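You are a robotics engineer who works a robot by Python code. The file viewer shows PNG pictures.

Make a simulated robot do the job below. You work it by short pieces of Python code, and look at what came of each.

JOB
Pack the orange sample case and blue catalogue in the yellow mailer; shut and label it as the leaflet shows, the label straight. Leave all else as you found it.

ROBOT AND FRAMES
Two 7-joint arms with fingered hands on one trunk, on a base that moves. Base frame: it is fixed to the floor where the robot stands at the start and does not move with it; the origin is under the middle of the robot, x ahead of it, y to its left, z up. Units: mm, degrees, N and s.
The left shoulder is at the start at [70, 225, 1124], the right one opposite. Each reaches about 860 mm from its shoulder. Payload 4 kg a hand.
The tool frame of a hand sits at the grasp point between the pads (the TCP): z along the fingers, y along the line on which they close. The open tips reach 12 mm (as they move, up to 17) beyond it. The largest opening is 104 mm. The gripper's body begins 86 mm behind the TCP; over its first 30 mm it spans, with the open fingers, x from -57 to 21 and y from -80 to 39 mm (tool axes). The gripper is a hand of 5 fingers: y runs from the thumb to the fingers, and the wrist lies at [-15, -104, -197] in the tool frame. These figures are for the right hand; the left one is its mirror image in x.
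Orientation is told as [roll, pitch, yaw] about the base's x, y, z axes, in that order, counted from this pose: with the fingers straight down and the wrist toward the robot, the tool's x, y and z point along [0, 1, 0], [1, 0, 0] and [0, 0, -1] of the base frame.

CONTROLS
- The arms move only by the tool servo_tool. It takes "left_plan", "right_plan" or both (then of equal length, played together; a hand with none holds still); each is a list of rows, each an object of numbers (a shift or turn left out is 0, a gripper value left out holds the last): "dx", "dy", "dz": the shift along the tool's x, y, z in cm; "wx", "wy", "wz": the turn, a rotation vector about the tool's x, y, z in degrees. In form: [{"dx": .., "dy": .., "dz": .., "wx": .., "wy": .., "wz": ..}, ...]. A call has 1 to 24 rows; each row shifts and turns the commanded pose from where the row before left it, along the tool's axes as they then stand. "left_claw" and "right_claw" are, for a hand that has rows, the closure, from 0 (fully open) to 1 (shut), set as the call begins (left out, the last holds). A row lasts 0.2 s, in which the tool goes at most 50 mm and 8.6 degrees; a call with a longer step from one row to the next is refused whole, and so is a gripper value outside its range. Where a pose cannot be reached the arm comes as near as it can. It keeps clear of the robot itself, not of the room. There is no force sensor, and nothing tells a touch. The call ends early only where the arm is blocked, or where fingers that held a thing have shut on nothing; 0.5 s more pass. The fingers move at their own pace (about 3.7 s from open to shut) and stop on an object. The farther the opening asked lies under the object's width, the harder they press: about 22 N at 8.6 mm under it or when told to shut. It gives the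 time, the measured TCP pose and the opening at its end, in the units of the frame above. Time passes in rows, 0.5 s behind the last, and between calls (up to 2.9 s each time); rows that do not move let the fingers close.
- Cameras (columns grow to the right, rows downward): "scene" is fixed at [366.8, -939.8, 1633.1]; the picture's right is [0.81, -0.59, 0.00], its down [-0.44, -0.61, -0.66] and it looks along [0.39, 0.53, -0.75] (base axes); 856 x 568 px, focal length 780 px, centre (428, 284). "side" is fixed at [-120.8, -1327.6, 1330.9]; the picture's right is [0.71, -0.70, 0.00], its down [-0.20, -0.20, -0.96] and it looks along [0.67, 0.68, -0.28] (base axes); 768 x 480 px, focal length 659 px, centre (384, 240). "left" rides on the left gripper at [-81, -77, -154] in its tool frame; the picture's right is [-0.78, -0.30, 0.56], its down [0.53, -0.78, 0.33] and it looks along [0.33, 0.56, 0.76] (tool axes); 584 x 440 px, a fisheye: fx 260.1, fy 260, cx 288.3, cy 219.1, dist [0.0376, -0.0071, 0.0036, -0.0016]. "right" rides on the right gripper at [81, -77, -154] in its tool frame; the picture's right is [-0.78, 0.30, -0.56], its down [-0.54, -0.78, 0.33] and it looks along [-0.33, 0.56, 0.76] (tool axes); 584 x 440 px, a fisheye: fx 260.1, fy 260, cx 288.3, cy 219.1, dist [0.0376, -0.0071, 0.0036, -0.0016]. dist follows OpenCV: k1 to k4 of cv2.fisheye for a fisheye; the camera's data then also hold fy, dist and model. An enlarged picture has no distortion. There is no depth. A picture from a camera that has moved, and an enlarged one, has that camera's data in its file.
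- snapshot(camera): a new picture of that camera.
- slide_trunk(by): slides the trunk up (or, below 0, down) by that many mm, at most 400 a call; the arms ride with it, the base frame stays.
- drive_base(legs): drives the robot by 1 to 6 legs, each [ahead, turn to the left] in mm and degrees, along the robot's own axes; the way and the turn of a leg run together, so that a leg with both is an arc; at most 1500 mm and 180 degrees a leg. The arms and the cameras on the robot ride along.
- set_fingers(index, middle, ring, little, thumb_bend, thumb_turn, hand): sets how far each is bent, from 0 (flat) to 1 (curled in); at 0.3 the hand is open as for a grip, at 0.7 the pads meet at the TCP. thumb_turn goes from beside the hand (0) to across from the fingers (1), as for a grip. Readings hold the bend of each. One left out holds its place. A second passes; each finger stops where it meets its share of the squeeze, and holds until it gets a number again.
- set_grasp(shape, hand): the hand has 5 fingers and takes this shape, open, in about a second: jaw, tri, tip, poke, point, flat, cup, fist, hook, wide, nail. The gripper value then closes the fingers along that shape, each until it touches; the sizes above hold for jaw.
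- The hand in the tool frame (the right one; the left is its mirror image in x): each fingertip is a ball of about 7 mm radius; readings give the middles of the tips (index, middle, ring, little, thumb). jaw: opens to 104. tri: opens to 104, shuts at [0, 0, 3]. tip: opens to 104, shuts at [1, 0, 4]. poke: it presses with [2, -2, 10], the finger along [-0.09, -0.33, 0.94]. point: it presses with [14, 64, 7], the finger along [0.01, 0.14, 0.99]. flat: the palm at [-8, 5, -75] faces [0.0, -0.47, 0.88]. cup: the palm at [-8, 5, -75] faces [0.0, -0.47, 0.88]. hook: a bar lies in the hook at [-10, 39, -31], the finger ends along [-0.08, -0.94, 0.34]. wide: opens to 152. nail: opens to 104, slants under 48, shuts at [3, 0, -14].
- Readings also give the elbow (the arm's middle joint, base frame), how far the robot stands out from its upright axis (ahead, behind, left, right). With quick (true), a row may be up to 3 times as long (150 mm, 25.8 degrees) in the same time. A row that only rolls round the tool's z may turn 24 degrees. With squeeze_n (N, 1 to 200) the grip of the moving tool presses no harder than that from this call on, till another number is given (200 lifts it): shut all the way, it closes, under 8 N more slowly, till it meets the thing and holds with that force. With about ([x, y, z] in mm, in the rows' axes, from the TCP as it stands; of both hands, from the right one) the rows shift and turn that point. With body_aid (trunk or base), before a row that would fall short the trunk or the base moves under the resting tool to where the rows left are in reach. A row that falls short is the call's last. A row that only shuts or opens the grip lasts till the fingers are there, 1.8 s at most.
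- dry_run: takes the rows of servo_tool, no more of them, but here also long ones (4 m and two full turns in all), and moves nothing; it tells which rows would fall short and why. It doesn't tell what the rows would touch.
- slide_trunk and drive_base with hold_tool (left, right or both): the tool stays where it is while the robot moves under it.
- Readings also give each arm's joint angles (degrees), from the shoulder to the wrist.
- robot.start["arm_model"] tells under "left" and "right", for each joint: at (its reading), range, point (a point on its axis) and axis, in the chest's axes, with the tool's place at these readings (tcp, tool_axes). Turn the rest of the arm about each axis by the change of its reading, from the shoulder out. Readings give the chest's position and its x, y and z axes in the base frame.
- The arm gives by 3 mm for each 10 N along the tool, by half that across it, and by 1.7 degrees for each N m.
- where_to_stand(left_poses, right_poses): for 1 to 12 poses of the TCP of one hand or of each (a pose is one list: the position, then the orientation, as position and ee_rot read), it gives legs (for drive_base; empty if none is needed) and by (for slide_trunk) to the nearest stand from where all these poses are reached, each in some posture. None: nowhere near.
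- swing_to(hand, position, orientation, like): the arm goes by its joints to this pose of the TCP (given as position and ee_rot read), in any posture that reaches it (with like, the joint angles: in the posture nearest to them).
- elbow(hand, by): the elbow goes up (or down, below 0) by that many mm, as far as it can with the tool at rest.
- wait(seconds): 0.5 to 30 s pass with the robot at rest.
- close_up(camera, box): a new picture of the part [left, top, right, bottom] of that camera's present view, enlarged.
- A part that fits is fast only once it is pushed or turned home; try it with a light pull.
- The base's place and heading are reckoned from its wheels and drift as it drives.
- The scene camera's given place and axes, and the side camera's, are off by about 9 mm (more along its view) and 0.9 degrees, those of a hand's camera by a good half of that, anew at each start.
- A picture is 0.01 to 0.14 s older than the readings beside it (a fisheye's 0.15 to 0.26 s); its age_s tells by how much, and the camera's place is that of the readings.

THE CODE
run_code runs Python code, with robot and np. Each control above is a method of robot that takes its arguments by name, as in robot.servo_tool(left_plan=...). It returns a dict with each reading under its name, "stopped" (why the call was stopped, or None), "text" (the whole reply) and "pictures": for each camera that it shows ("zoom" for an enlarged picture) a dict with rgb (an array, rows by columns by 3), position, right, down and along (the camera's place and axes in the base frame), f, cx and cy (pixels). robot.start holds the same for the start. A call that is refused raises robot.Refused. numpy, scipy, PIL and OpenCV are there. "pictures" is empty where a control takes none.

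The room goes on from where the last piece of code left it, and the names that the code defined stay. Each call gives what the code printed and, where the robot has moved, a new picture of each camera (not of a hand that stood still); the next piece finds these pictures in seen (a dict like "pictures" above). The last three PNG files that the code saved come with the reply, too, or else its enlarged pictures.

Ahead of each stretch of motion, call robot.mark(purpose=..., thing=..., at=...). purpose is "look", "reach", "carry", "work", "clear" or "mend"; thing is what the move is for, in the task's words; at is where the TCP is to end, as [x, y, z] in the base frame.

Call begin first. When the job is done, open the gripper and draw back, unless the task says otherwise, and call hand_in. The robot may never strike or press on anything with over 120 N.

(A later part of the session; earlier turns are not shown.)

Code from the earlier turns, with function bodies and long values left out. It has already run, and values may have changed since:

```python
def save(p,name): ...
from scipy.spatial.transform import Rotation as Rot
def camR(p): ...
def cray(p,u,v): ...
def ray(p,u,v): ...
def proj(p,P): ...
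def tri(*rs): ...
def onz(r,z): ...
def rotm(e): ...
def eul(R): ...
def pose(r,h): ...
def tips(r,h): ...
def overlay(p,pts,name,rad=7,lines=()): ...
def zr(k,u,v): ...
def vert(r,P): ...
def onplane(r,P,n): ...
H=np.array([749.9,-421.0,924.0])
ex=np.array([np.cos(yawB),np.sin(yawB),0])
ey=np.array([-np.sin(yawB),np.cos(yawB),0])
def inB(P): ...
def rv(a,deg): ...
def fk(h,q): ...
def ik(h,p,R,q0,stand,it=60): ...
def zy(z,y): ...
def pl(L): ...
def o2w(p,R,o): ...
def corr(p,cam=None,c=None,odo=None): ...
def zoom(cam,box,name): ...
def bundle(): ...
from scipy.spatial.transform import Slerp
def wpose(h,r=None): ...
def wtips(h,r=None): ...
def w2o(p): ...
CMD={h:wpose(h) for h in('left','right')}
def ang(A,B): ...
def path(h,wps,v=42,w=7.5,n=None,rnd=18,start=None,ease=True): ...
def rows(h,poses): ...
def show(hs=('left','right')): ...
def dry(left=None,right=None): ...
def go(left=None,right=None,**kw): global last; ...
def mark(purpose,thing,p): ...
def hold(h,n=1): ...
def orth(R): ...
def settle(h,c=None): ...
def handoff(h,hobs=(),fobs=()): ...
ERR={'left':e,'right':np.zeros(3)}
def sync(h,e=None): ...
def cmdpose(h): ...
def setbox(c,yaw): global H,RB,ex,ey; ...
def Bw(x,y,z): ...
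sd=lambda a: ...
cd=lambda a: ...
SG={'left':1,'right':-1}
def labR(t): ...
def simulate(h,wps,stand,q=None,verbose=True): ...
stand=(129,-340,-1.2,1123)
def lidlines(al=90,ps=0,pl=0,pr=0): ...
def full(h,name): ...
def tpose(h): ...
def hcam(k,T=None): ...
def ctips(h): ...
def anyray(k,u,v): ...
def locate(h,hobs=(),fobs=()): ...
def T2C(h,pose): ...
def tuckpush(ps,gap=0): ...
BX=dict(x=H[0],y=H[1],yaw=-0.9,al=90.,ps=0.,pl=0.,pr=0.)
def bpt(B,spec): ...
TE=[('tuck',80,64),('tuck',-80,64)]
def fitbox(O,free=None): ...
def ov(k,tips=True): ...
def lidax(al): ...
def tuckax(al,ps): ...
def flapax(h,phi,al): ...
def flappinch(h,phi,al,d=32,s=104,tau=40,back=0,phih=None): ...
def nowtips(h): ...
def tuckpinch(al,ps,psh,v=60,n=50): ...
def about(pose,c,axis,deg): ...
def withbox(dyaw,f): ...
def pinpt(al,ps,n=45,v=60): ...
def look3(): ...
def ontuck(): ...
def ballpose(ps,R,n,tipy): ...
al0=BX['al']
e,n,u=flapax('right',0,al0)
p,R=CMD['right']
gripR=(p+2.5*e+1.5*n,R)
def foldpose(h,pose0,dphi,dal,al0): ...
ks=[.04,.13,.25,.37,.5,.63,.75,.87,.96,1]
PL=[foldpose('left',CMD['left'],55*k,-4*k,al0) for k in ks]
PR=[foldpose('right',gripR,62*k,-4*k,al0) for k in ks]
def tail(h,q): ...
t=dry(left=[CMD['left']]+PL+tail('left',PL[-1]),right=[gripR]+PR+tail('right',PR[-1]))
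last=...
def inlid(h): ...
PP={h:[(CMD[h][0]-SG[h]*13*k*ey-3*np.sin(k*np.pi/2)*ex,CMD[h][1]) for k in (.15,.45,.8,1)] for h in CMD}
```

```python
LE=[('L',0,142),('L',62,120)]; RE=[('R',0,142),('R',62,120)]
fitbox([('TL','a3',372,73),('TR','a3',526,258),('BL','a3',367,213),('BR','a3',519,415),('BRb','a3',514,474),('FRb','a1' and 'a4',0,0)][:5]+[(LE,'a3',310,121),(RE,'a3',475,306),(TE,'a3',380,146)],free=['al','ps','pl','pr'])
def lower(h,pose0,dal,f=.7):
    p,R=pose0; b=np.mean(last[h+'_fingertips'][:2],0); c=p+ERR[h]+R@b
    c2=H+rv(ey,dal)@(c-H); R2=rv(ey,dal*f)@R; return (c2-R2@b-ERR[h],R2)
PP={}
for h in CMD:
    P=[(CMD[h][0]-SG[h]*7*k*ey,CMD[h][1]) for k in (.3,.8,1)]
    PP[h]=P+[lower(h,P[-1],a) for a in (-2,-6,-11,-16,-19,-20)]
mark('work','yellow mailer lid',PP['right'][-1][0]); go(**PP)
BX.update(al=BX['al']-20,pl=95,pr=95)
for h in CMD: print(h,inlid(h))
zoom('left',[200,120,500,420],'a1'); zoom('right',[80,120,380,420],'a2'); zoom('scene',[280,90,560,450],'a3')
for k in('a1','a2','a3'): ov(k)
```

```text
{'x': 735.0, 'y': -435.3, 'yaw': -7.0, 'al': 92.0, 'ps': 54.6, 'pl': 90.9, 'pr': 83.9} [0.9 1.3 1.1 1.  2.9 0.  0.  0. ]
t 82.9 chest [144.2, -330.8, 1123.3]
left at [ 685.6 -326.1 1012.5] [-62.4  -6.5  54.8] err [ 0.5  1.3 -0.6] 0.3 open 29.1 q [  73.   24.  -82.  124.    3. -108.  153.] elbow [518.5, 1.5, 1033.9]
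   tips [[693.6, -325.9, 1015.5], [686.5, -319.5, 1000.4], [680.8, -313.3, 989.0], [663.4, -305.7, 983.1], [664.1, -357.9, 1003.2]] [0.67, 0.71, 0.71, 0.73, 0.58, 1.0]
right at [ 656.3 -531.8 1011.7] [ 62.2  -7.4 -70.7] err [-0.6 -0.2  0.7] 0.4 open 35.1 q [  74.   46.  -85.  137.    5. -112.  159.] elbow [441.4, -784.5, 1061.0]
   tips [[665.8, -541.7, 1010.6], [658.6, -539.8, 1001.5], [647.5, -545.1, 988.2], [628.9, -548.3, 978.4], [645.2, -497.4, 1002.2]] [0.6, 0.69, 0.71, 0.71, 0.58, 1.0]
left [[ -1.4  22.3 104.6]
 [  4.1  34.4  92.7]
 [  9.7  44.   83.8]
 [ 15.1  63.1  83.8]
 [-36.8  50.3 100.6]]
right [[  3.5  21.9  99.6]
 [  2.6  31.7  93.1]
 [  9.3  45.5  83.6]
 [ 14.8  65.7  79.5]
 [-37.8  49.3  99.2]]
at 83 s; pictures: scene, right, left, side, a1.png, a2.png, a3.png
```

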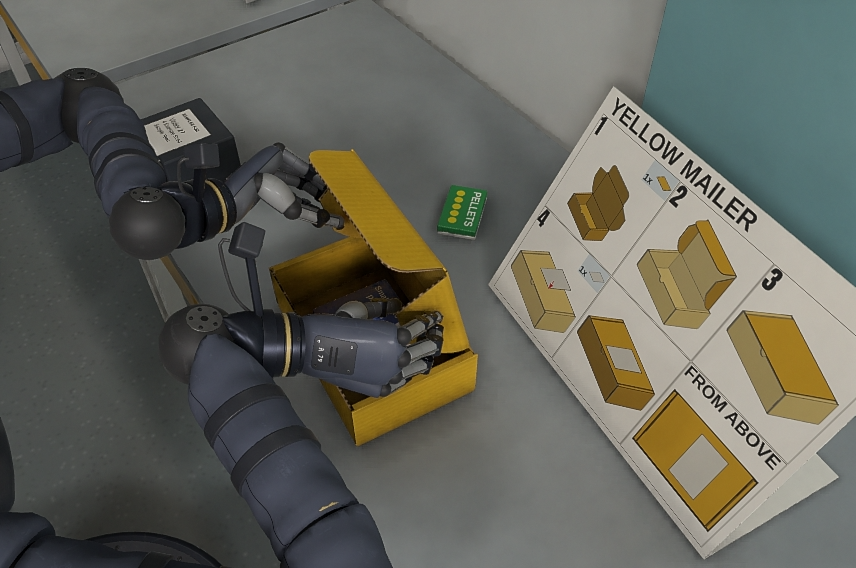

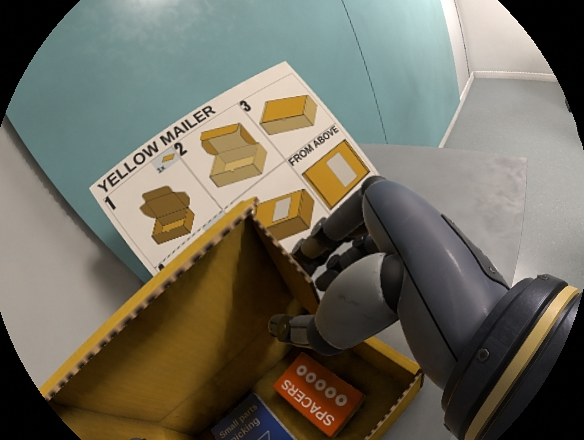

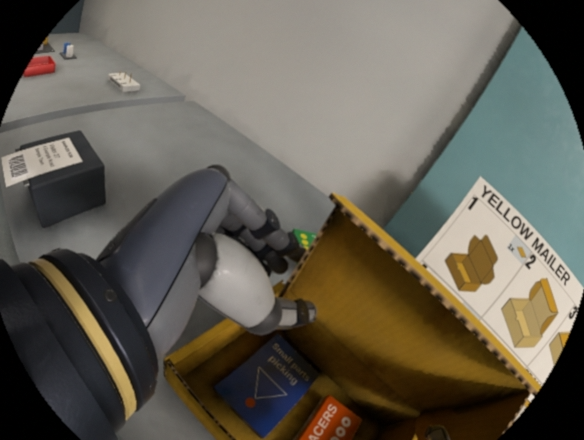

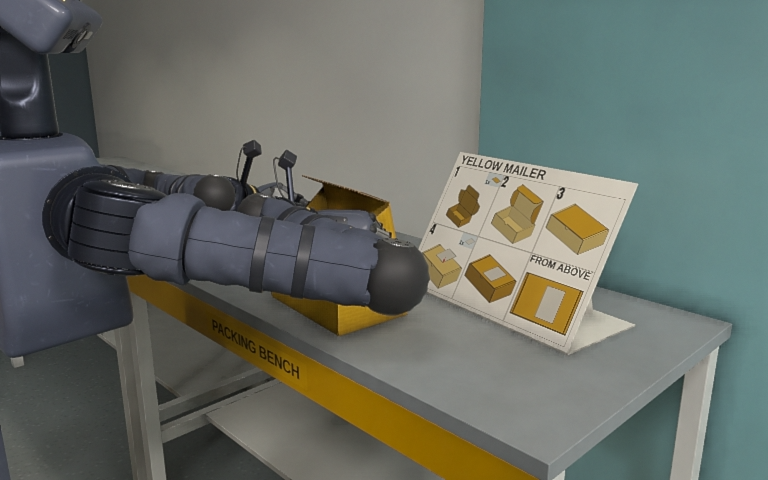

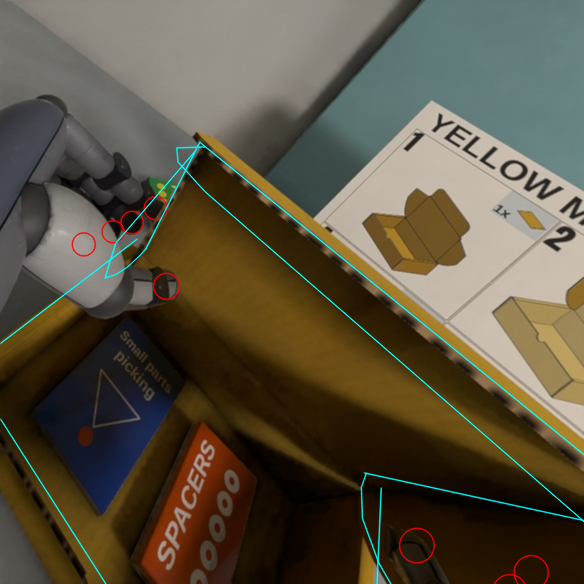

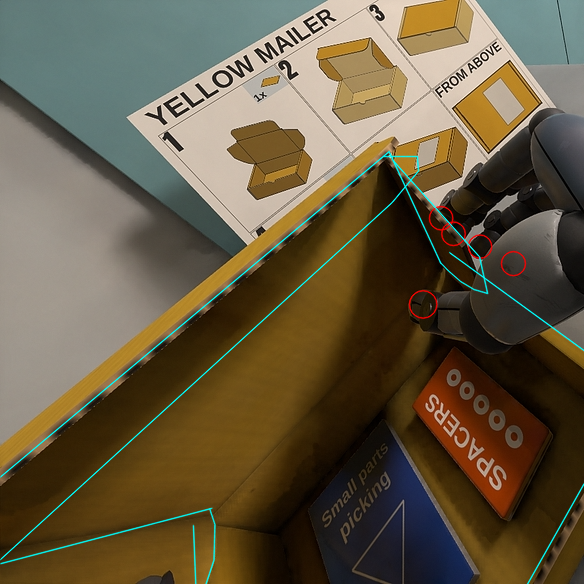

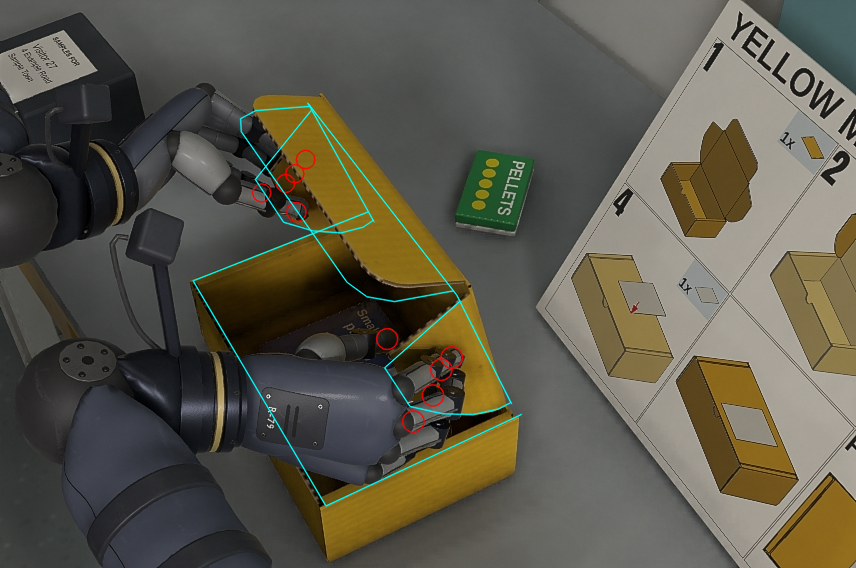

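```python
fitbox([('TL','a3',319,94),('TR','a3',468,283),('FL','a3',191,282),('BR','a3',520,418),('BRb','a3',515,474),('FRb','a3',329,560),('FR','a3',323,500),(RE,'a3',415,327),(TE,'a3',310,190)],free=['x','y','yaw','al','ps','pr'])
PP={h:[lower(h,CMD[h],a,f=.45) for a in (-2,-6,-11,-16,-21,-25,-28,-29)] for h in CMD}
if 'every row' in dry(**PP):
    mark('work','yellow mailer lid',PP['right'][-1][0]); go(**PP)
    BX.update(al=BX['al']-26)
    for h in CMD: print(h,inlid(h),inB(ctips(h))[:,2])
    zoom('left',[160,120,460,420],'a1'); zoom('right',[130,120,430,420],'a2'); zoom('scene',[250,150,520,450],'a3')
    for k in('a1','a2','a3'): ov(k)
```

```text
{'x': 733.8, 'y': -435.1, 'yaw': -7.3, 'al': 76.4, 'ps': 52.9, 'pl': 95.0, 'pr': 104.1} [1.1 1.2 1.7 2.4 1.8 0.8 3.8 0.  0. ]
every row is in reach
left fingertips at the last pose, as now bent (base frame): [[674.0, -313.0, 978.0], [669.0, -307.0, 962.0], [666.0, -300.0, 950.0], [651.0, -294.0, 940.0], [648.0, -344.0, 961.0]]
right fingertips at the last pose, as now bent (base frame): [[648.0, -527.0, 974.0], [644.0, -527.0, 964.0], [635.0, -531.0, 948.0], [619.0, -535.0, 935.0], [629.0, -483.0, 960.0]]
t 85.0 chest [144.9, -330.6, 1123.5]
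left at [ 651.8 -321.9  974. ] [-73.9 -12.5  56.6] err [1.4 1.1 0.2] 0.3 open 29.0 q [  54.   24.  -85.  126.  -30. -106.  151.] elbow [474.1, 7.6, 944.0]
   tips [[657.4, -321.2, 978.3], [655.4, -315.6, 962.3], [652.4, -309.7, 949.7], [636.7, -302.3, 939.9], [632.2, -355.0, 960.7]] [0.7, 0.71, 0.71, 0.73, 0.57, 1.0]
right at [ 622.4 -525.7  973.4] [ 74.3 -13.2 -72.5] err [-0.   1.5  0.6] 0.2 open 34.5 q [  54.   45.  -87.  138.  -31. -112.  158.] elbow [406.4, -782.5, 978.6]
   tips [[629.5, -532.8, 975.0], [625.6, -533.0, 964.1], [619.2, -539.8, 949.0], [603.3, -543.4, 935.2], [613.5, -489.2, 959.1]] [0.62, 0.7, 0.71, 0.71, 0.54, 1.0]
left [[ -1.6  34.8  99.8]
 [  3.7  47.   89.1]
 [  9.2  57.9  81.7]
 [ 14.5  76.8  84.7]
 [-38.3  61.9  99.2]] [54.7 38.6 26.  16.2 36.9]
right [[  1.5  33.9  96.2]
 [  2.1  43.7  90.2]
 [  9.7  57.5  81.9]
 [ 15.4  78.1  80.9]
 [-39.8  60.5  97.2]] [52.5 41.5 26.4 12.5 36.3]
at 85 s; pictures: scene, right, left, side, a1.png, a2.png, a3.png
```

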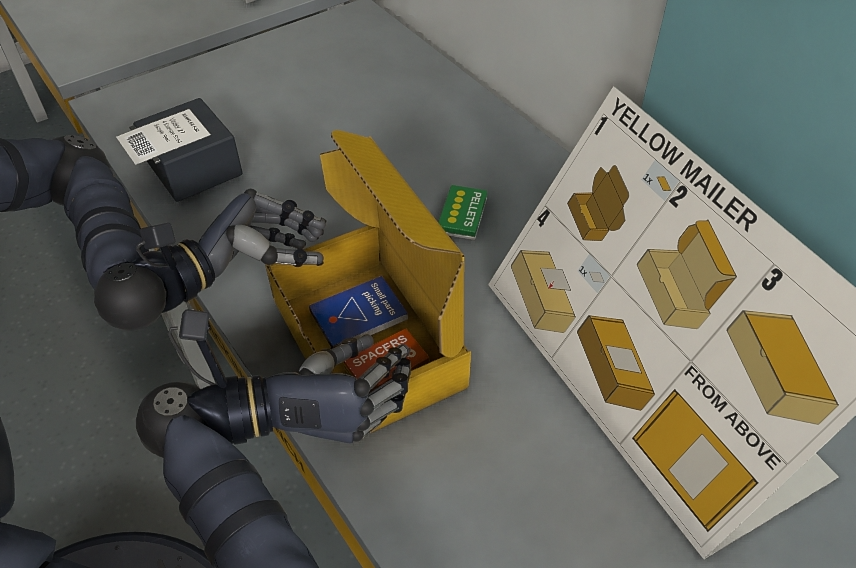

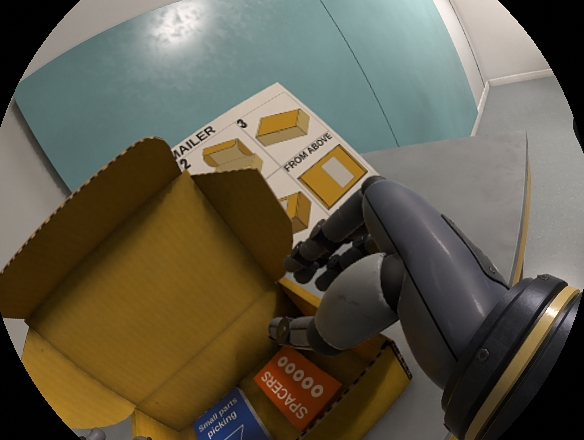

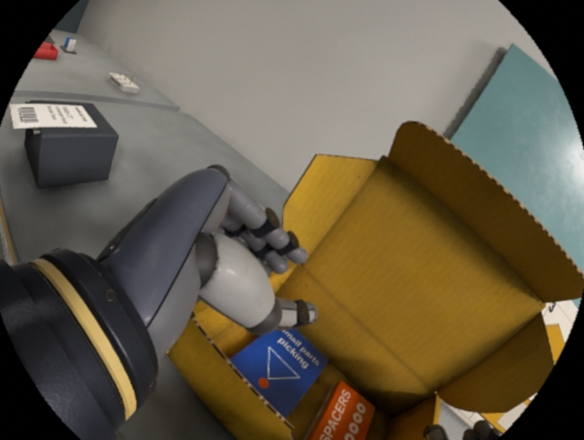

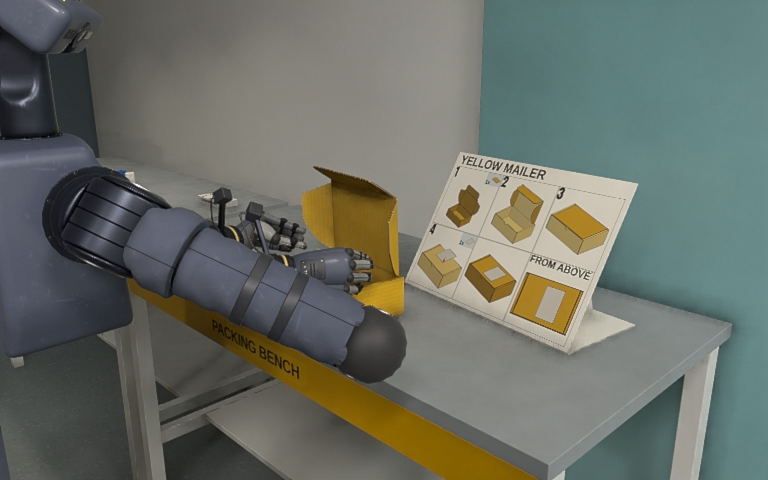

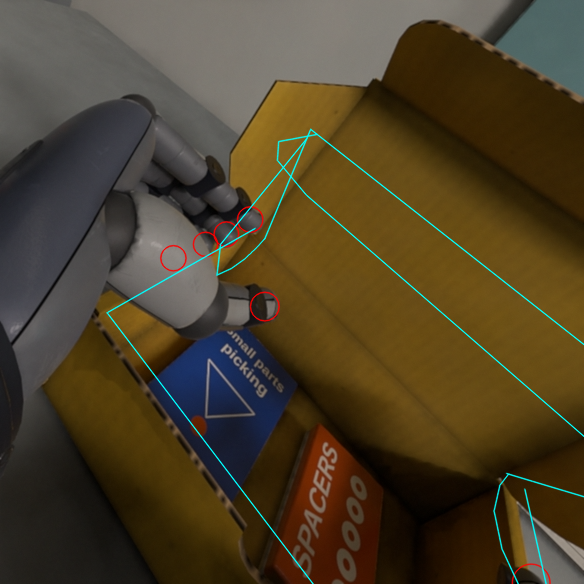

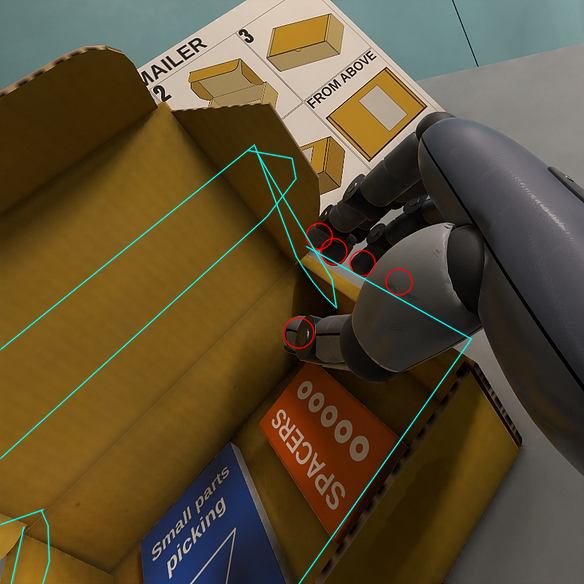

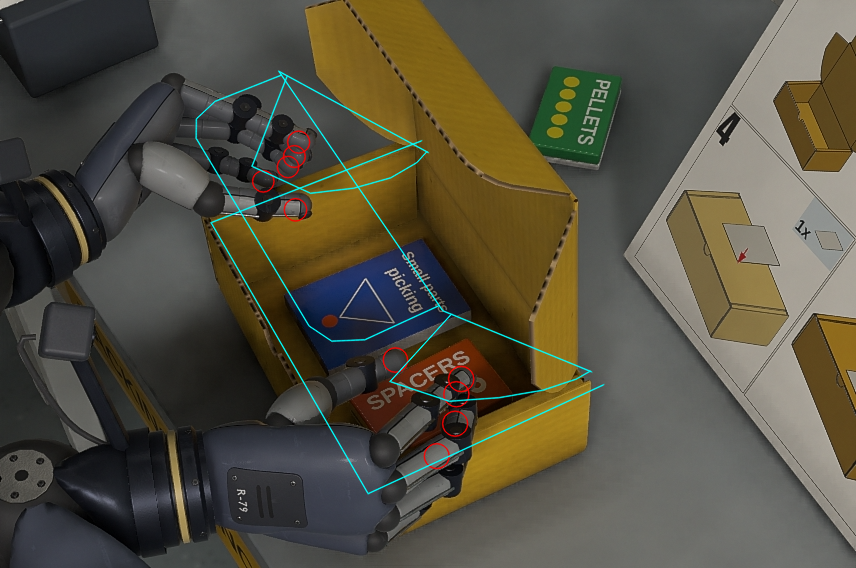

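```python
zoom('scene',[270,110,500,400],'a3'); zoom('side',[280,150,430,320],'a4'); zoom('right',[130,110,350,330],'a2')
```

```text
at 85 s; pictures: a3.png, a4.png, a2.png
```

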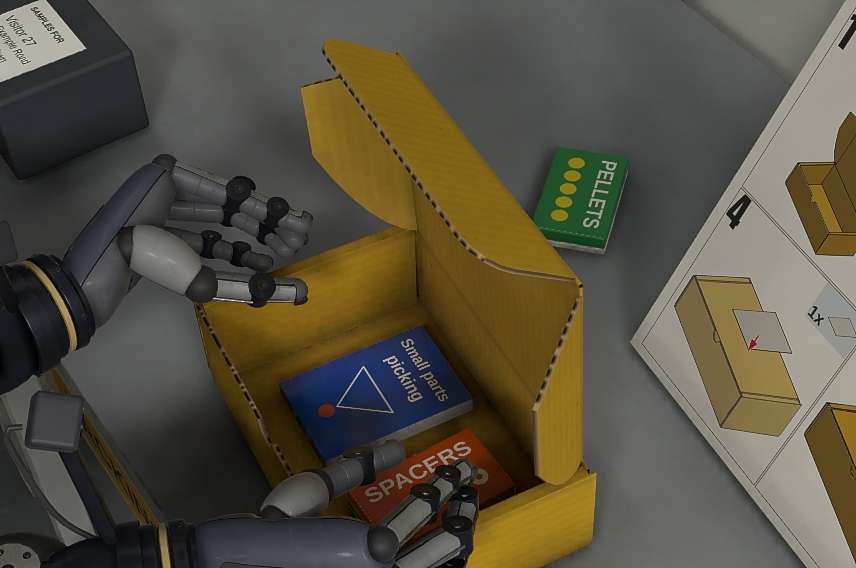

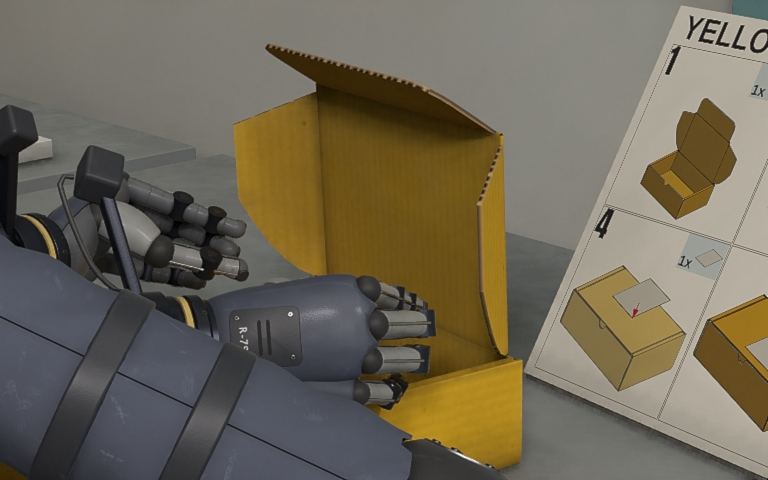

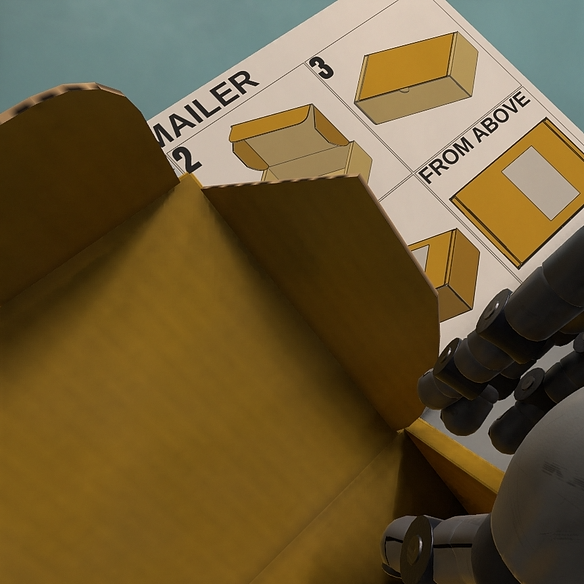

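```python
BX.update(al=86,pl=42,pr=50)
fitbox([('TL','a3',399,53),('TR','a3',580,281),('BR','a3',596,473),('BRb','a3',591,543),('BL','a3',407,225),('FL','a3',193,301),('LC','a3',302,87),('RC','a3',535,408),(TE,'a3',400,158),
('TL','a4',317,85),('TR','a4',501,135),('LC','a4',234,125),('RC','a4',479,204),('BR','a4',523,361),('BRb','a4',520,462),(TE,'a4',340,66)])
ov('a3');ov('a4')
```

```text
{'x': 729.6, 'y': -428.5, 'yaw': -7.6, 'al': 88.1, 'ps': 55.7, 'pl': 53.8, 'pr': 53.6} [0.9 2.1 0.8 0.4 3.6 1.8 0.7 0.7 0.1 1.8 1.6 0.6 0.9 2.  0.3 0.1]
at 85 s; pictures: a3.png, a4.png
```

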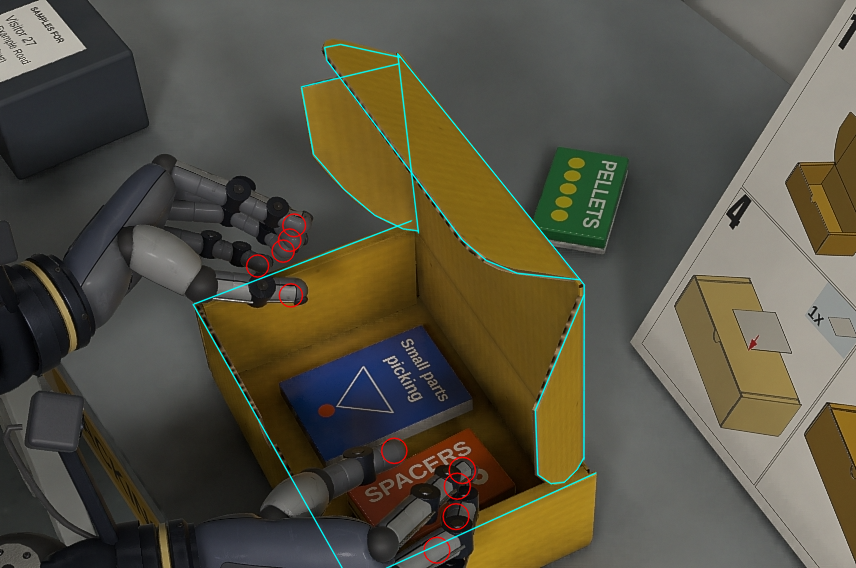

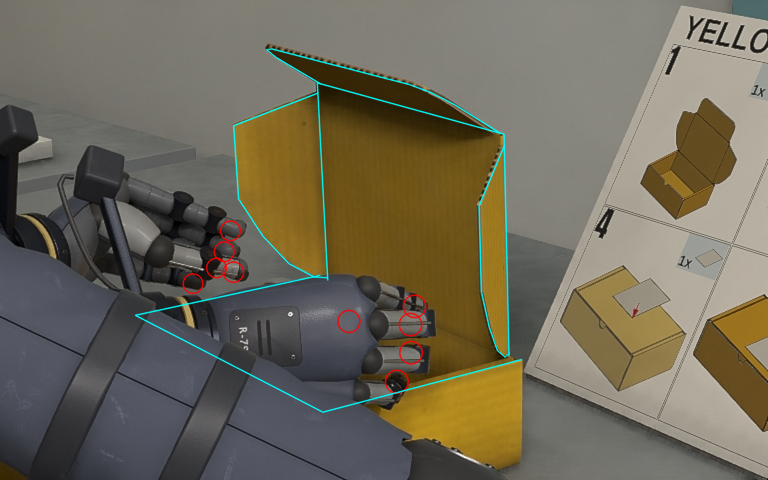

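```python
def straddle(h,al,l,n,s=114,beta=38,tau=15,ty=-27.5):
    """thumb tip's middle at l (outward of the crease), n (before the lid), s (from the hinge)"""
    u,nn=lidax(al); L=SG[h]*ey
    y=-L*sd(beta)-nn*cd(beta); z=(-L*cd(beta)+nn*sd(beta))*cd(tau)-u*sd(tau); R=zy(z,y)
    return T2C(h,(H+107*L+l*L+n*nn+s*u-R@[0,ty,3],R))
def thumbon(phi,d): return d*cd(phi)+8*sd(phi), d*sd(phi)-8*cd(phi)
al=BX['al']; AP={}
for h in CMD:
    fin=straddle(h,al,44,24); sl=Slerp([0,1],Rot.from_matrix([CMD[h][1],fin[1]])); g_=SG[h]
    AP[h]=path(h,[(Bw(-100,g_*165,92),sl(.25).as_matrix()),(Bw(-50,g_*205,112),sl(.65).as_matrix()),(straddle(h,al,88,24)[0],sl(.93).as_matrix()),fin],n=19,rnd=10)
    print(h,max(ang(a[1],b[1]) for a,b in zip([CMD[h]]+AP[h],AP[h])))
dry(**{h:AP[h]+[straddle(h,a,*thumbon(94,35)) for a in (al,70,50,30)] for h in CMD})
for h in CMD: simulate(h,AP[h][3::3]+[straddle(h,a,*thumbon(94,35)) for a in (al,70,50,30)],stand)
print(thumbon(54,40),thumbon(94,35))
```

```text
left 6.016119229030722
right 6.046384745847436
right hand would fall short: row 3, 4, 5, 6, 7, 8 (row 3: joint 4 at its end (1 is at the shoulder); short by 13.0 mm and 5.0 degrees; another posture of the arm reaches the last pose; with body_aid the robot looks for a place from which the rows are in reach)
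left fingertips at the last pose, as now bent (base frame): [[648.0, -317.0, 972.0], [665.0, -315.0, 967.0], [679.0, -312.0, 965.0], [692.0, -298.0, 965.0], [643.0, -287.0, 940.0]]
right fingertips at the last pose, as now bent (base frame): [[627.0, -496.0, 972.0], [635.0, -502.0, 967.0], [652.0, -511.0, 964.0], [663.0, -527.0, 963.0], [610.0, -527.0, 938.0]]
   left [ 652. -271. 1004.] e 0 [ 62.  50. -83. 138. -15. -75. 155.] elb [ 409.  120. 1018.] wr [ 446. -188. 1028.]
   left [ 667. -243. 1021.] e 0 [ 69.  66. -82. 131.  -2. -36. 154.] elb [ 353.  174. 1071.] wr [ 497. -100. 1052.]
   left [ 691. -228. 1030.] e 0 [  92.   66. -103.  114.   19.   -1.  140.] elb [ 359.  175. 1123.] wr [ 575.  -41. 1066.]
   left [ 715. -226. 1036.] e 0 [ 107.   54. -123.   92.   18.   32.  148.] elb [ 410.  138. 1172.] wr [ 664.  -12. 1075.]
   left [ 741. -247. 1038.] e 0 [ 102.   37. -123.   64.   17.   61.  153.] elb [ 477.   64. 1167.] wr [ 759.  -27. 1077.]
   left [ 742. -296. 1038.] e 0 [  97.   23. -122.   46.   17.   76.  156.] elb [ 515.   -8. 1150.] wr [ 806.  -85. 1076.]
   left [ 725. -333. 1038.] e 0 [  99.   24. -121.   54.   17.   69.  155.] elb [ 513.   -7. 1159.] wr [ 790. -122. 1076.]
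   left [ 691. -328. 1027.] e 0 [ 100.   33. -117.   72.   13.   56.  137.] elb [ 490.   43. 1163.] wr [ 742. -115. 1074.]
   left [ 659. -324. 1004.] e 0 [  96.   42. -112.   87.   10.   45.  115.] elb [ 466.   84. 1144.] wr [ 692. -109. 1056.]
   left [ 637. -321.  970.] e 0 [  87.   48. -104.   95.    7.   38.   92.] elb [ 444.  110. 1107.] wr [ 652. -104. 1021.]
   right [ 613. -565. 1004.] e 35 [ 70.  74. -96. 143. -20. -77. 168.] elb [ 291. -880. 1082.] wr [ 409. -599. 1018.]
   right [ 621. -591. 1021.] e 11 [ 75.  91. -92. 139. -15. -33. 169.] elb [ 203. -897. 1118.] wr [ 419. -683. 1051.]
   right [ 640. -612. 1030.] e 0 [ 72.  91. -84. 121. -14.   3. 171.] elb [ 204. -897. 1120.] wr [ 478. -762. 1065.]
   right [ 662. -622. 1036.] e 0 [ 79.  81. -86. 100. -14.  33. 171.] elb [ 257. -891. 1111.] wr [ 556. -815. 1075.]
   right [ 690. -612. 1037.] e 0 [ 80.  65. -84.  76. -15.  60. 170.] elb [ 342. -861. 1098.] wr [ 650. -829. 1076.]
   right [ 703. -566. 1037.] e 0 [ 81.  53. -84.  64. -16.  72. 170.] elb [ 402. -821. 1093.] wr [ 711. -786. 1075.]
   right [ 697. -526. 1036.] e 0 [ 82.  53. -86.  71. -15.  64. 171.] elb [ 403. -821. 1095.] wr [ 704. -747. 1074.]
   right [ 663. -522. 1026.] e 0 [ 68.  59. -67.  86. -27.  57. 162.] elb [ 364. -843. 1061.] wr [ 656. -740. 1073.]
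   right [ 631. -517. 1002.] e 0 [ 56.  65. -58.  98. -28.  48. 142.] elb [ 324. -860. 1045.] wr [ 607. -734. 1054.]
   right [ 608. -514.  969.] e 0 [ 43.  68. -51. 106. -24.  42. 115.] elb [ 290. -869. 1032.] wr [ 567. -728. 1020.]
(np.float64(29.983546046698507), np.float64(27.65839775665811)) (np.float64(5.539035821034207), np.float64(35.472793549046855))
at 85 s; pictures: scene, side
```

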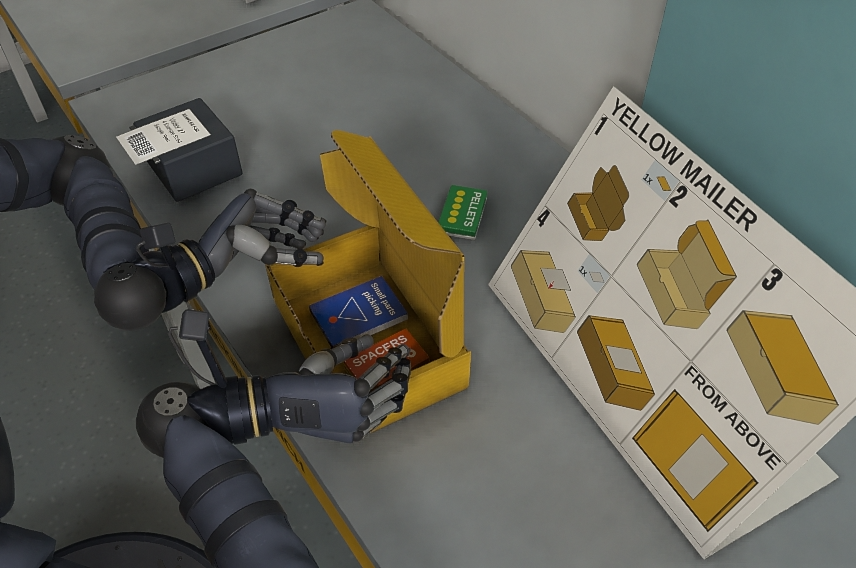

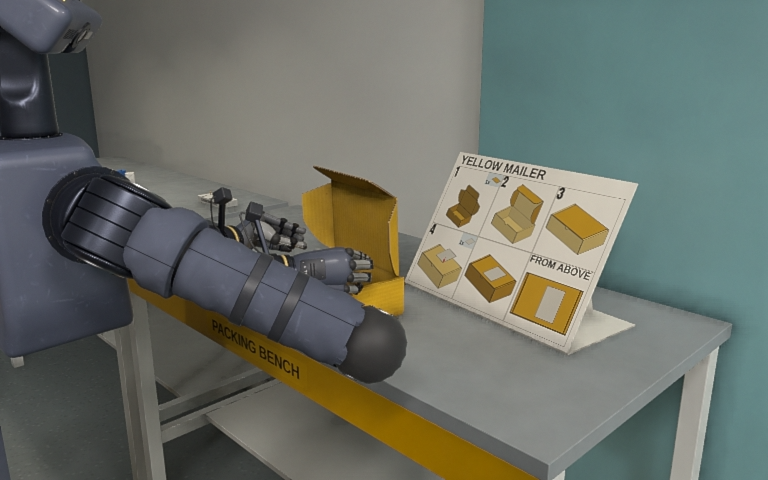

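```python
SK=dict(beta=35,tau=30)
for h in CMD:
    fin=straddle(h,al,44,24,**SK); g_=SG[h]; Rf=lambda ph,tau: flappinch(h,ph,90,tau=tau)[1]
    AP[h]=path(h,[(Bw(-100,g_*135,72),Rf(54,36)),(Bw(-88,g_*185,100),Rf(25,47)),(Bw(-45,g_*205,112),Rf(0,45)),(straddle(h,al,88,24,**SK)[0],Rf(-27,34)),fin],n=21,rnd=9)
    print(h,max(ang(a[1],b[1]) for a,b in zip([CMD[h]]+AP[h],AP[h])))
dry(**{h:AP[h]+[straddle(h,a,*thumbon(94,35),**SK) for a in (al,58,28)] for h in CMD})
for h in CMD: simulate(h,AP[h][2::3]+[straddle(h,a,*thumbon(94,35),**SK) for a in (al,70,50,28)],stand)
def cloud(B):
    P=[bpt(B,('lid',v,s)) for v in np.linspace(-107,107,44) for s in np.linspace(0,149,30)]+[bpt(B,('tuck',v,s)) for v in np.linspace(-103,103,42) for s in np.linspace(0,64,13) if abs(v)<85 or s<55]
    for k in'LR': P+=[bpt(B,(k,d,s)) for d in np.linspace(0,62,13) for s in np.linspace(np.interp(d,[0,10,28,46,62],[2,3,14,36,65]),142-22*d/62,20)]
    for z in np.linspace(-70,1,8):
        P+=[bpt(B,('box',x,v,z)) for x in np.linspace(-153,0,30) for v in(-119,-110,110,119)]+[bpt(B,('box',x,v,z)) for x in(-153,0) for v in np.linspace(-119,119,48)]
    return np.array(P)
def handballs(h,op):
    y=op/2+7; m=-SG[h]; b=[]
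    for x,z,bulge in((6,4,0),(-11,4,5),(-27.5,0,3),(-43,-13,-2)):
        k=(104-op)/104; J=[(x,y,z),(x,y-7+k*20+bulge*.5,z-15),(x+1,y-15+k*42+bulge,z-39),(x+4 if x>0 else x,27,-79)]
        b+=[(*q,r) for i,r in enumerate((7.5,9,9.5)) for q in np.linspace(J[i],J[i+1],4)]
    k=(104-op)/104; J=[(0,-y,3),(0,-y+8-22*k,-16),(0,-43+15*k,-51),(0,-34,-91)]
    b+=[(*q,r) for i,r in enumerate((7.5,10,15)) for q in np.linspace(J[i],J[i+1],4)]
    b+=[(x,yy,zz,17) for x in(5,-17,-39) for yy,zz in((15,-87),(-8,-98),(-30,-112))]+[(-15,-62,-141,38),(-15,-104,-197,46),(81,-77,-154,22)]
    b=np.array(b,float); b[:,0]*=m; return b
from scipy.spatial import cKDTree
def clear(h,poses,op,B=None):
    tr=cKDTree(cloud(B or BX)); hb=handballs(h,op)
    return [int((tr.query(p+ERR[h]+hb[:,:3]@R.T)[0]-hb[:,3]).min()) for p,R in poses]
for h in CMD: print(h,clear(h,AP[h],40))
```

```text
left 6.188920575429194
right 6.220461926472693
right hand would fall short: row 3, 4, 5, 6, 7, 8, 9, 10, 11, 12, 13, 14 (row 3: joint 4 at its end (1 is at the shoulder); short by 5.0 mm and 3.0 degrees; another posture of the arm reaches the last pose; with body_aid the robot looks for a place from which the rows are in reach)
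left fingertips at the last pose, as now bent (base frame): [[648.0, -316.0, 969.0], [664.0, -310.0, 966.0], [678.0, -305.0, 967.0], [687.0, -288.0, 970.0], [642.0, -286.0, 936.0]]
right fingertips at the last pose, as now bent (base frame): [[627.0, -497.0, 970.0], [634.0, -506.0, 966.0], [649.0, -517.0, 966.0], [657.0, -536.0, 969.0], [609.0, -527.0, 935.0]]
   left [ 649. -301.  985.] e 0 [  57.   30.  -75.  133.  -10. -104.  144.] elb [458.  26. 966.] wr [ 436. -273. 1048.]
   left [ 652. -271. 1001.] e 0 [ 62.  40. -63. 135.  20. -95. 134.] elb [ 445.   78. 1007.] wr [ 466. -214. 1111.]
   left [ 663. -243. 1018.] e 0 [ 66.  53. -57. 130.  43. -74. 111.] elb [ 408.  131. 1045.] wr [ 508. -145. 1146.]
   left [ 690. -226. 1030.] e 0 [ 69.  57. -56. 116.  68. -57.  79.] elb [ 395.  146. 1062.] wr [ 574.  -88. 1161.]
   left [ 720. -226. 1036.] e 0 [ 69.  51. -54.  96.  96. -56.  42.] elb [ 420.  124. 1056.] wr [ 655.  -51. 1160.]
   left [ 743. -247. 1038.] e 0 [ 71.  38. -51.  72. 114. -69.  15.] elb [ 467.   67. 1045.] wr [ 739.  -48. 1142.]
   left [ 742. -295. 1039.] e 0 [ 73.  26. -50.  58. 119. -77.   3.] elb [ 500.    8. 1046.] wr [ 783.  -93. 1125.]
   left [ 726. -332. 1039.] e 0 [ 71.  25. -52.  64. 118. -72.   8.] elb [ 500.    4. 1038.] wr [ 767. -129. 1125.]
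   left [ 691. -327. 1028.] e 0 [ 63.  33. -49.  84. 113. -60.   1.] elb [ 467.   48. 1008.] wr [ 705. -121. 1114.]
   left [ 659. -323. 1005.] e 0 [ 52.  40. -44. 100. 109. -48. -13.] elb [425.  79. 974.] wr [ 644. -113. 1081.]
   left [ 635. -320.  968.] e 0 [ 37.  42. -38. 109. 108. -38. -39.] elb [374.  91. 929.] wr [ 595. -106. 1023.]
   right [ 617. -538.  984.] e 15 [  60.   52.  -80.  143.   -7. -108.  156.] elb [ 381. -817. 1017.] wr [ 414. -510. 1042.]
   right [ 614. -559. 1001.] e 30 [ 68.  65. -70. 143.  25. -91. 147.] elb [ 334. -862. 1073.] wr [ 435. -570. 1109.]
   right [ 617. -590. 1018.] e 8 [ 73.  81. -66. 140.  46. -64. 120.] elb [ 257. -891. 1110.] wr [ 441. -643. 1146.]
   right [ 638. -613. 1029.] e 0 [ 74.  84. -66. 125.  75. -46.  81.] elb [ 238. -894. 1117.] wr [ 489. -716. 1161.]
   right [ 666. -623. 1036.] e 0 [ 74.  78. -65. 105. 109. -46.  37.] elb [ 273. -887. 1107.] wr [ 558. -774. 1159.]
   right [ 692. -613. 1037.] e 0 [ 72.  65. -61.  84. 130. -61.  10.] elb [ 337. -862. 1084.] wr [ 637. -803. 1141.]
   right [ 704. -567. 1037.] e 0 [ 72.  54. -60.  73. 135. -69.   1.] elb [ 389. -827. 1069.] wr [ 690. -773. 1124.]
   right [ 698. -527. 1037.] e 0 [ 72.  53. -62.  80. 133. -64.   6.] elb [ 393. -825. 1067.] wr [ 684. -733. 1123.]
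   right [ 663. -523. 1027.] e 0 [ 64.  62. -57.  96. 131. -50.  -6.] elb [ 345. -854. 1060.] wr [ 622. -725. 1113.]
   right [ 630. -518. 1003.] e 0 [ 51.  70. -51. 110. 134. -34. -27.] elb [ 294. -873. 1053.] wr [ 561. -717. 1080.]
   right [ 606. -515.  966.] e 0 [ 25.  72. -35. 118. 147. -23. -68.] elb [ 250. -878. 1028.] wr [ 512. -710. 1021.]
left [24, 20, 16, 17, 20, 21, 25, 30, 36, 42, 44, 48, 53, 56, 52, 48, 46, 45, 38, 21, 13]
right [18, 16, 14, 14, 15, 15, 17, 22, 28, 35, 38, 42, 46, 49, 47, 44, 44, 44, 38, 21, 13]
at 85 s; pictures: scene, side
```

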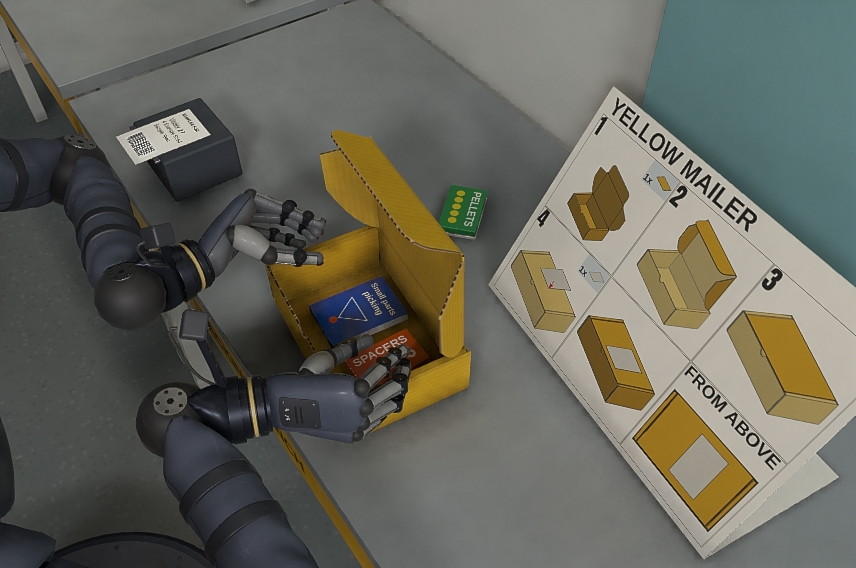

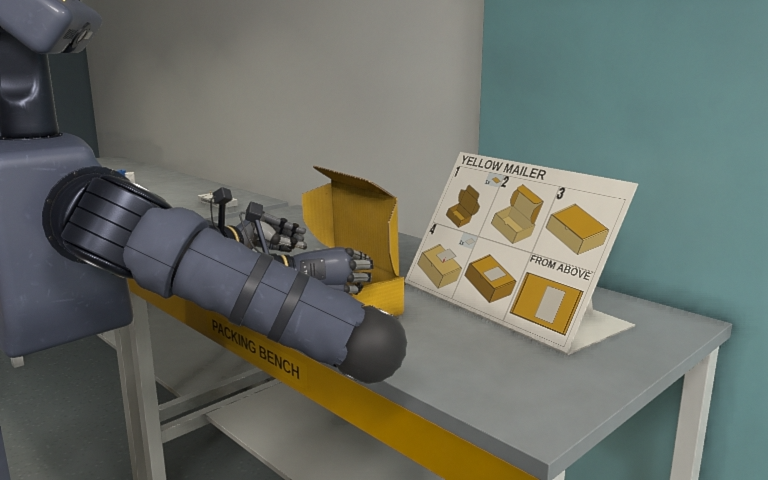

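```python
N=24
for h in CMD:
    fin=straddle(h,al,44,24,**SK); g_=SG[h]; Rf=lambda ph,tau: flappinch(h,ph,90,tau=tau)[1]
    if h=='left': W=[(Bw(-100,g_*135,72),Rf(54,36)),(Bw(-88,g_*185,100),Rf(25,47)),(Bw(-45,g_*205,112),Rf(0,45))]
    else: W=[(Bw(-88,-112,72),Rf(66,42)),(Bw(-88,-140,90),Rf(55,64)),(Bw(-72,-188,104),Rf(22,62)),(Bw(-35,-205,112),Rf(-3,50))]
    AP[h]=path(h,W+[(straddle(h,al,88,24,**SK)[0],Rf(-27,34)),fin],n=N,rnd=9)
    print(h,max(ang(a[1],b[1]) for a,b in zip([CMD[h]]+AP[h],AP[h])),clear(h,AP[h],40))
print([int(np.linalg.norm(p+R@[-15,-104,-197]-[194,-566,1123])) for p,R in [CMD['right']]+AP['right']])
t=dry(**AP)
if 'every row' in t and min(clear('right',AP['right'],40))>=7:
    mark('mend','yellow mailer lid',AP['right'][-1][0]); go(**AP,left_claw=0.62,right_claw=0.62)
    for h in CMD: print(h,inlid(h))
    zoom('left',[200,120,500,420],'a1'); zoom('right',[80,120,380,420],'a2'); zoom('scene',[270,90,540,440],'a3')
    for k in('a1','a2','a3'): ov(k)
```

```text
left 5.352579957127958 [23, 21, 17, 16, 18, 20, 22, 25, 29, 34, 40, 43, 45, 49, 54, 56, 53, 49, 47, 45, 45, 35, 19, 13]
right 6.862184125209356 [18, 16, 15, 13, 12, 8, 4, 5, 8, 12, 19, 26, 34, 40, 40, 42, 46, 49, 46, 45, 45, 40, 21, 13]
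[264, 260, 254, 252, 257, 267, 274, 282, 294, 303, 297, 296, 299, 308, 322, 342, 366, 392, 419, 445, 472, 499, 523, 533, 537]
right hand would fall short: row 7, 8, 9 (row 7: the arm would meet the robot's body; short by 6.0 mm and 4.0 degrees; another posture of the arm reaches the last pose; with body_aid the robot looks for a place from which the rows are in reach)
left fingertips at the last pose, as now bent (base frame): [[758.0, -292.0, 1041.0], [765.0, -285.0, 1026.0], [772.0, -279.0, 1016.0], [781.0, -262.0, 1011.0], [729.0, -258.0, 1033.0]]
right fingertips at the last pose, as now bent (base frame): [[726.0, -549.0, 1036.0], [725.0, -556.0, 1027.0], [733.0, -567.0, 1014.0], [738.0, -585.0, 1006.0], [685.0, -576.0, 1031.0]]
at 85 s; pictures: scene, side
```

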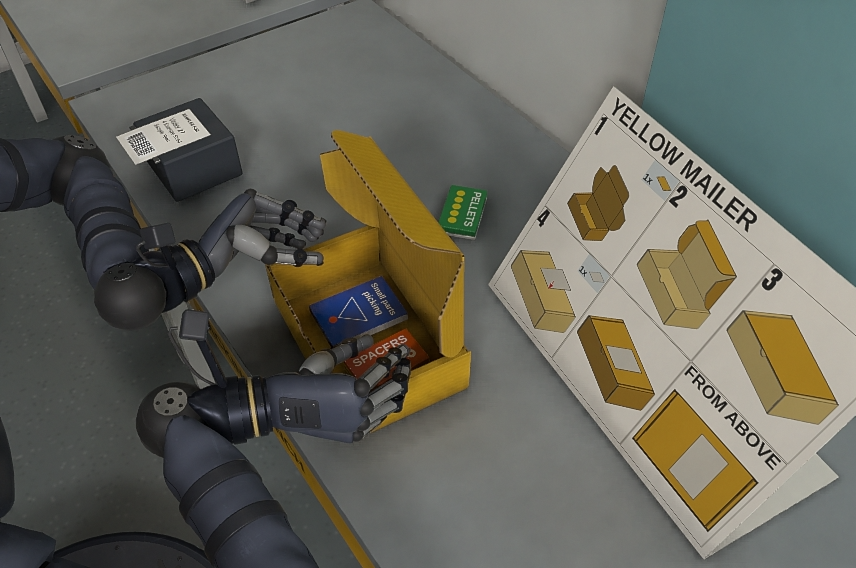

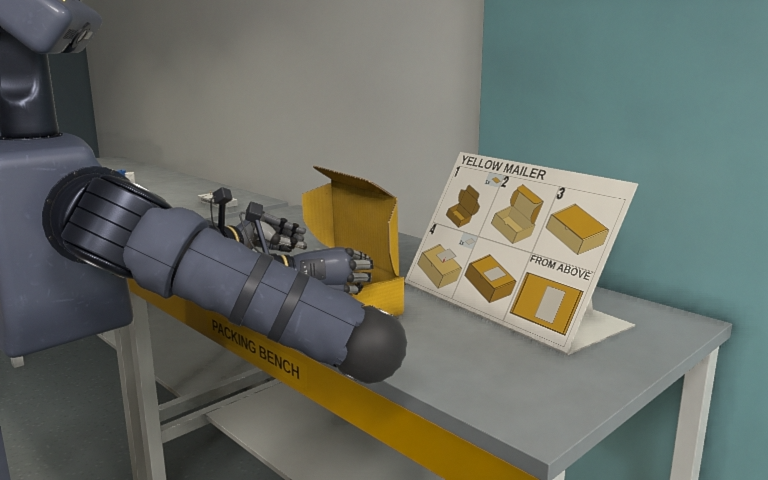

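```python
h='right'; fin=straddle(h,al,44,24,**SK); Rf=lambda ph,tau: flappinch(h,ph,90,tau=tau)[1]; ok=False
for a,b in [(((-88,-118,68),(61,44)),((-88,-160,84),(42,62))),(((-86,-120,66),(58,46)),((-84,-170,84),(36,62))),(((-86,-114,66),(62,40)),((-86,-155,80),(40,58)))]:
    W=[(Bw(*a[0]),Rf(*a[1])),(Bw(*b[0]),Rf(*b[1])),(Bw(-66,-198,102),Rf(16,58)),(Bw(-35,-205,112),Rf(-3,50))]
    AP[h]=path(h,W+[(straddle(h,al,88,24,**SK)[0],Rf(-27,34)),fin],n=N,rnd=9)
    c=clear(h,AP[h],40); print(c); t=robot.dry_run(left_plan=rows('left',AP['left']),right_plan=rows('right',AP['right']))['text']; print(t[:200])
    if 'every row' in t and min(c)>=7: ok=True; break
if ok:
    mark('mend','yellow mailer lid',AP['right'][-1][0]); go(**AP,left_claw=0.62,right_claw=0.62)
    for h in CMD: print(h,inlid(h))
    zoom('left',[200,120,500,420],'a1'); zoom('right',[80,120,380,420],'a2'); zoom('scene',[270,90,540,440],'a3')
    for k in('a1','a2','a3'): ov(k)
```

```text
[18, 16, 13, 11, 9, 6, 3, 6, 12, 19, 25, 32, 39, 46, 45, 46, 49, 48, 46, 45, 45, 38, 21, 13]
right hand would fall short: row 9, 10 (row 9: the arm would meet the robot's body; short by 11.0 mm and 6.0 degrees; another posture of the arm reaches the last pose; with body_aid the robot looks fo
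[18, 15, 13, 10, 7, 5, 0, 3, 11, 20, 28, 34, 41, 46, 45, 46, 49, 48, 46, 45, 45, 38, 21, 13]
every row is in reach
left fingertips at the last pose, as now bent (base frame): [[758.0, -292.0, 1041.0], [765.0, -285.0, 1026.0], [772.0, -279.0, 1016.0], [781.0, -262.0, 1011.0], [729.0, -258.0, 1
[18, 16, 13, 11, 9, 5, 1, 2, 7, 13, 21, 30, 40, 46, 45, 47, 49, 48, 46, 45, 45, 38, 21, 13]
right hand would fall short: row 10, 11, 12, 13, 14 (row 10: the arm would meet the robot's body; short by 10.0 mm and 6.0 degrees; another posture of the arm reaches the last pose; with body_aid the
at 85 s; pictures: scene, side
```

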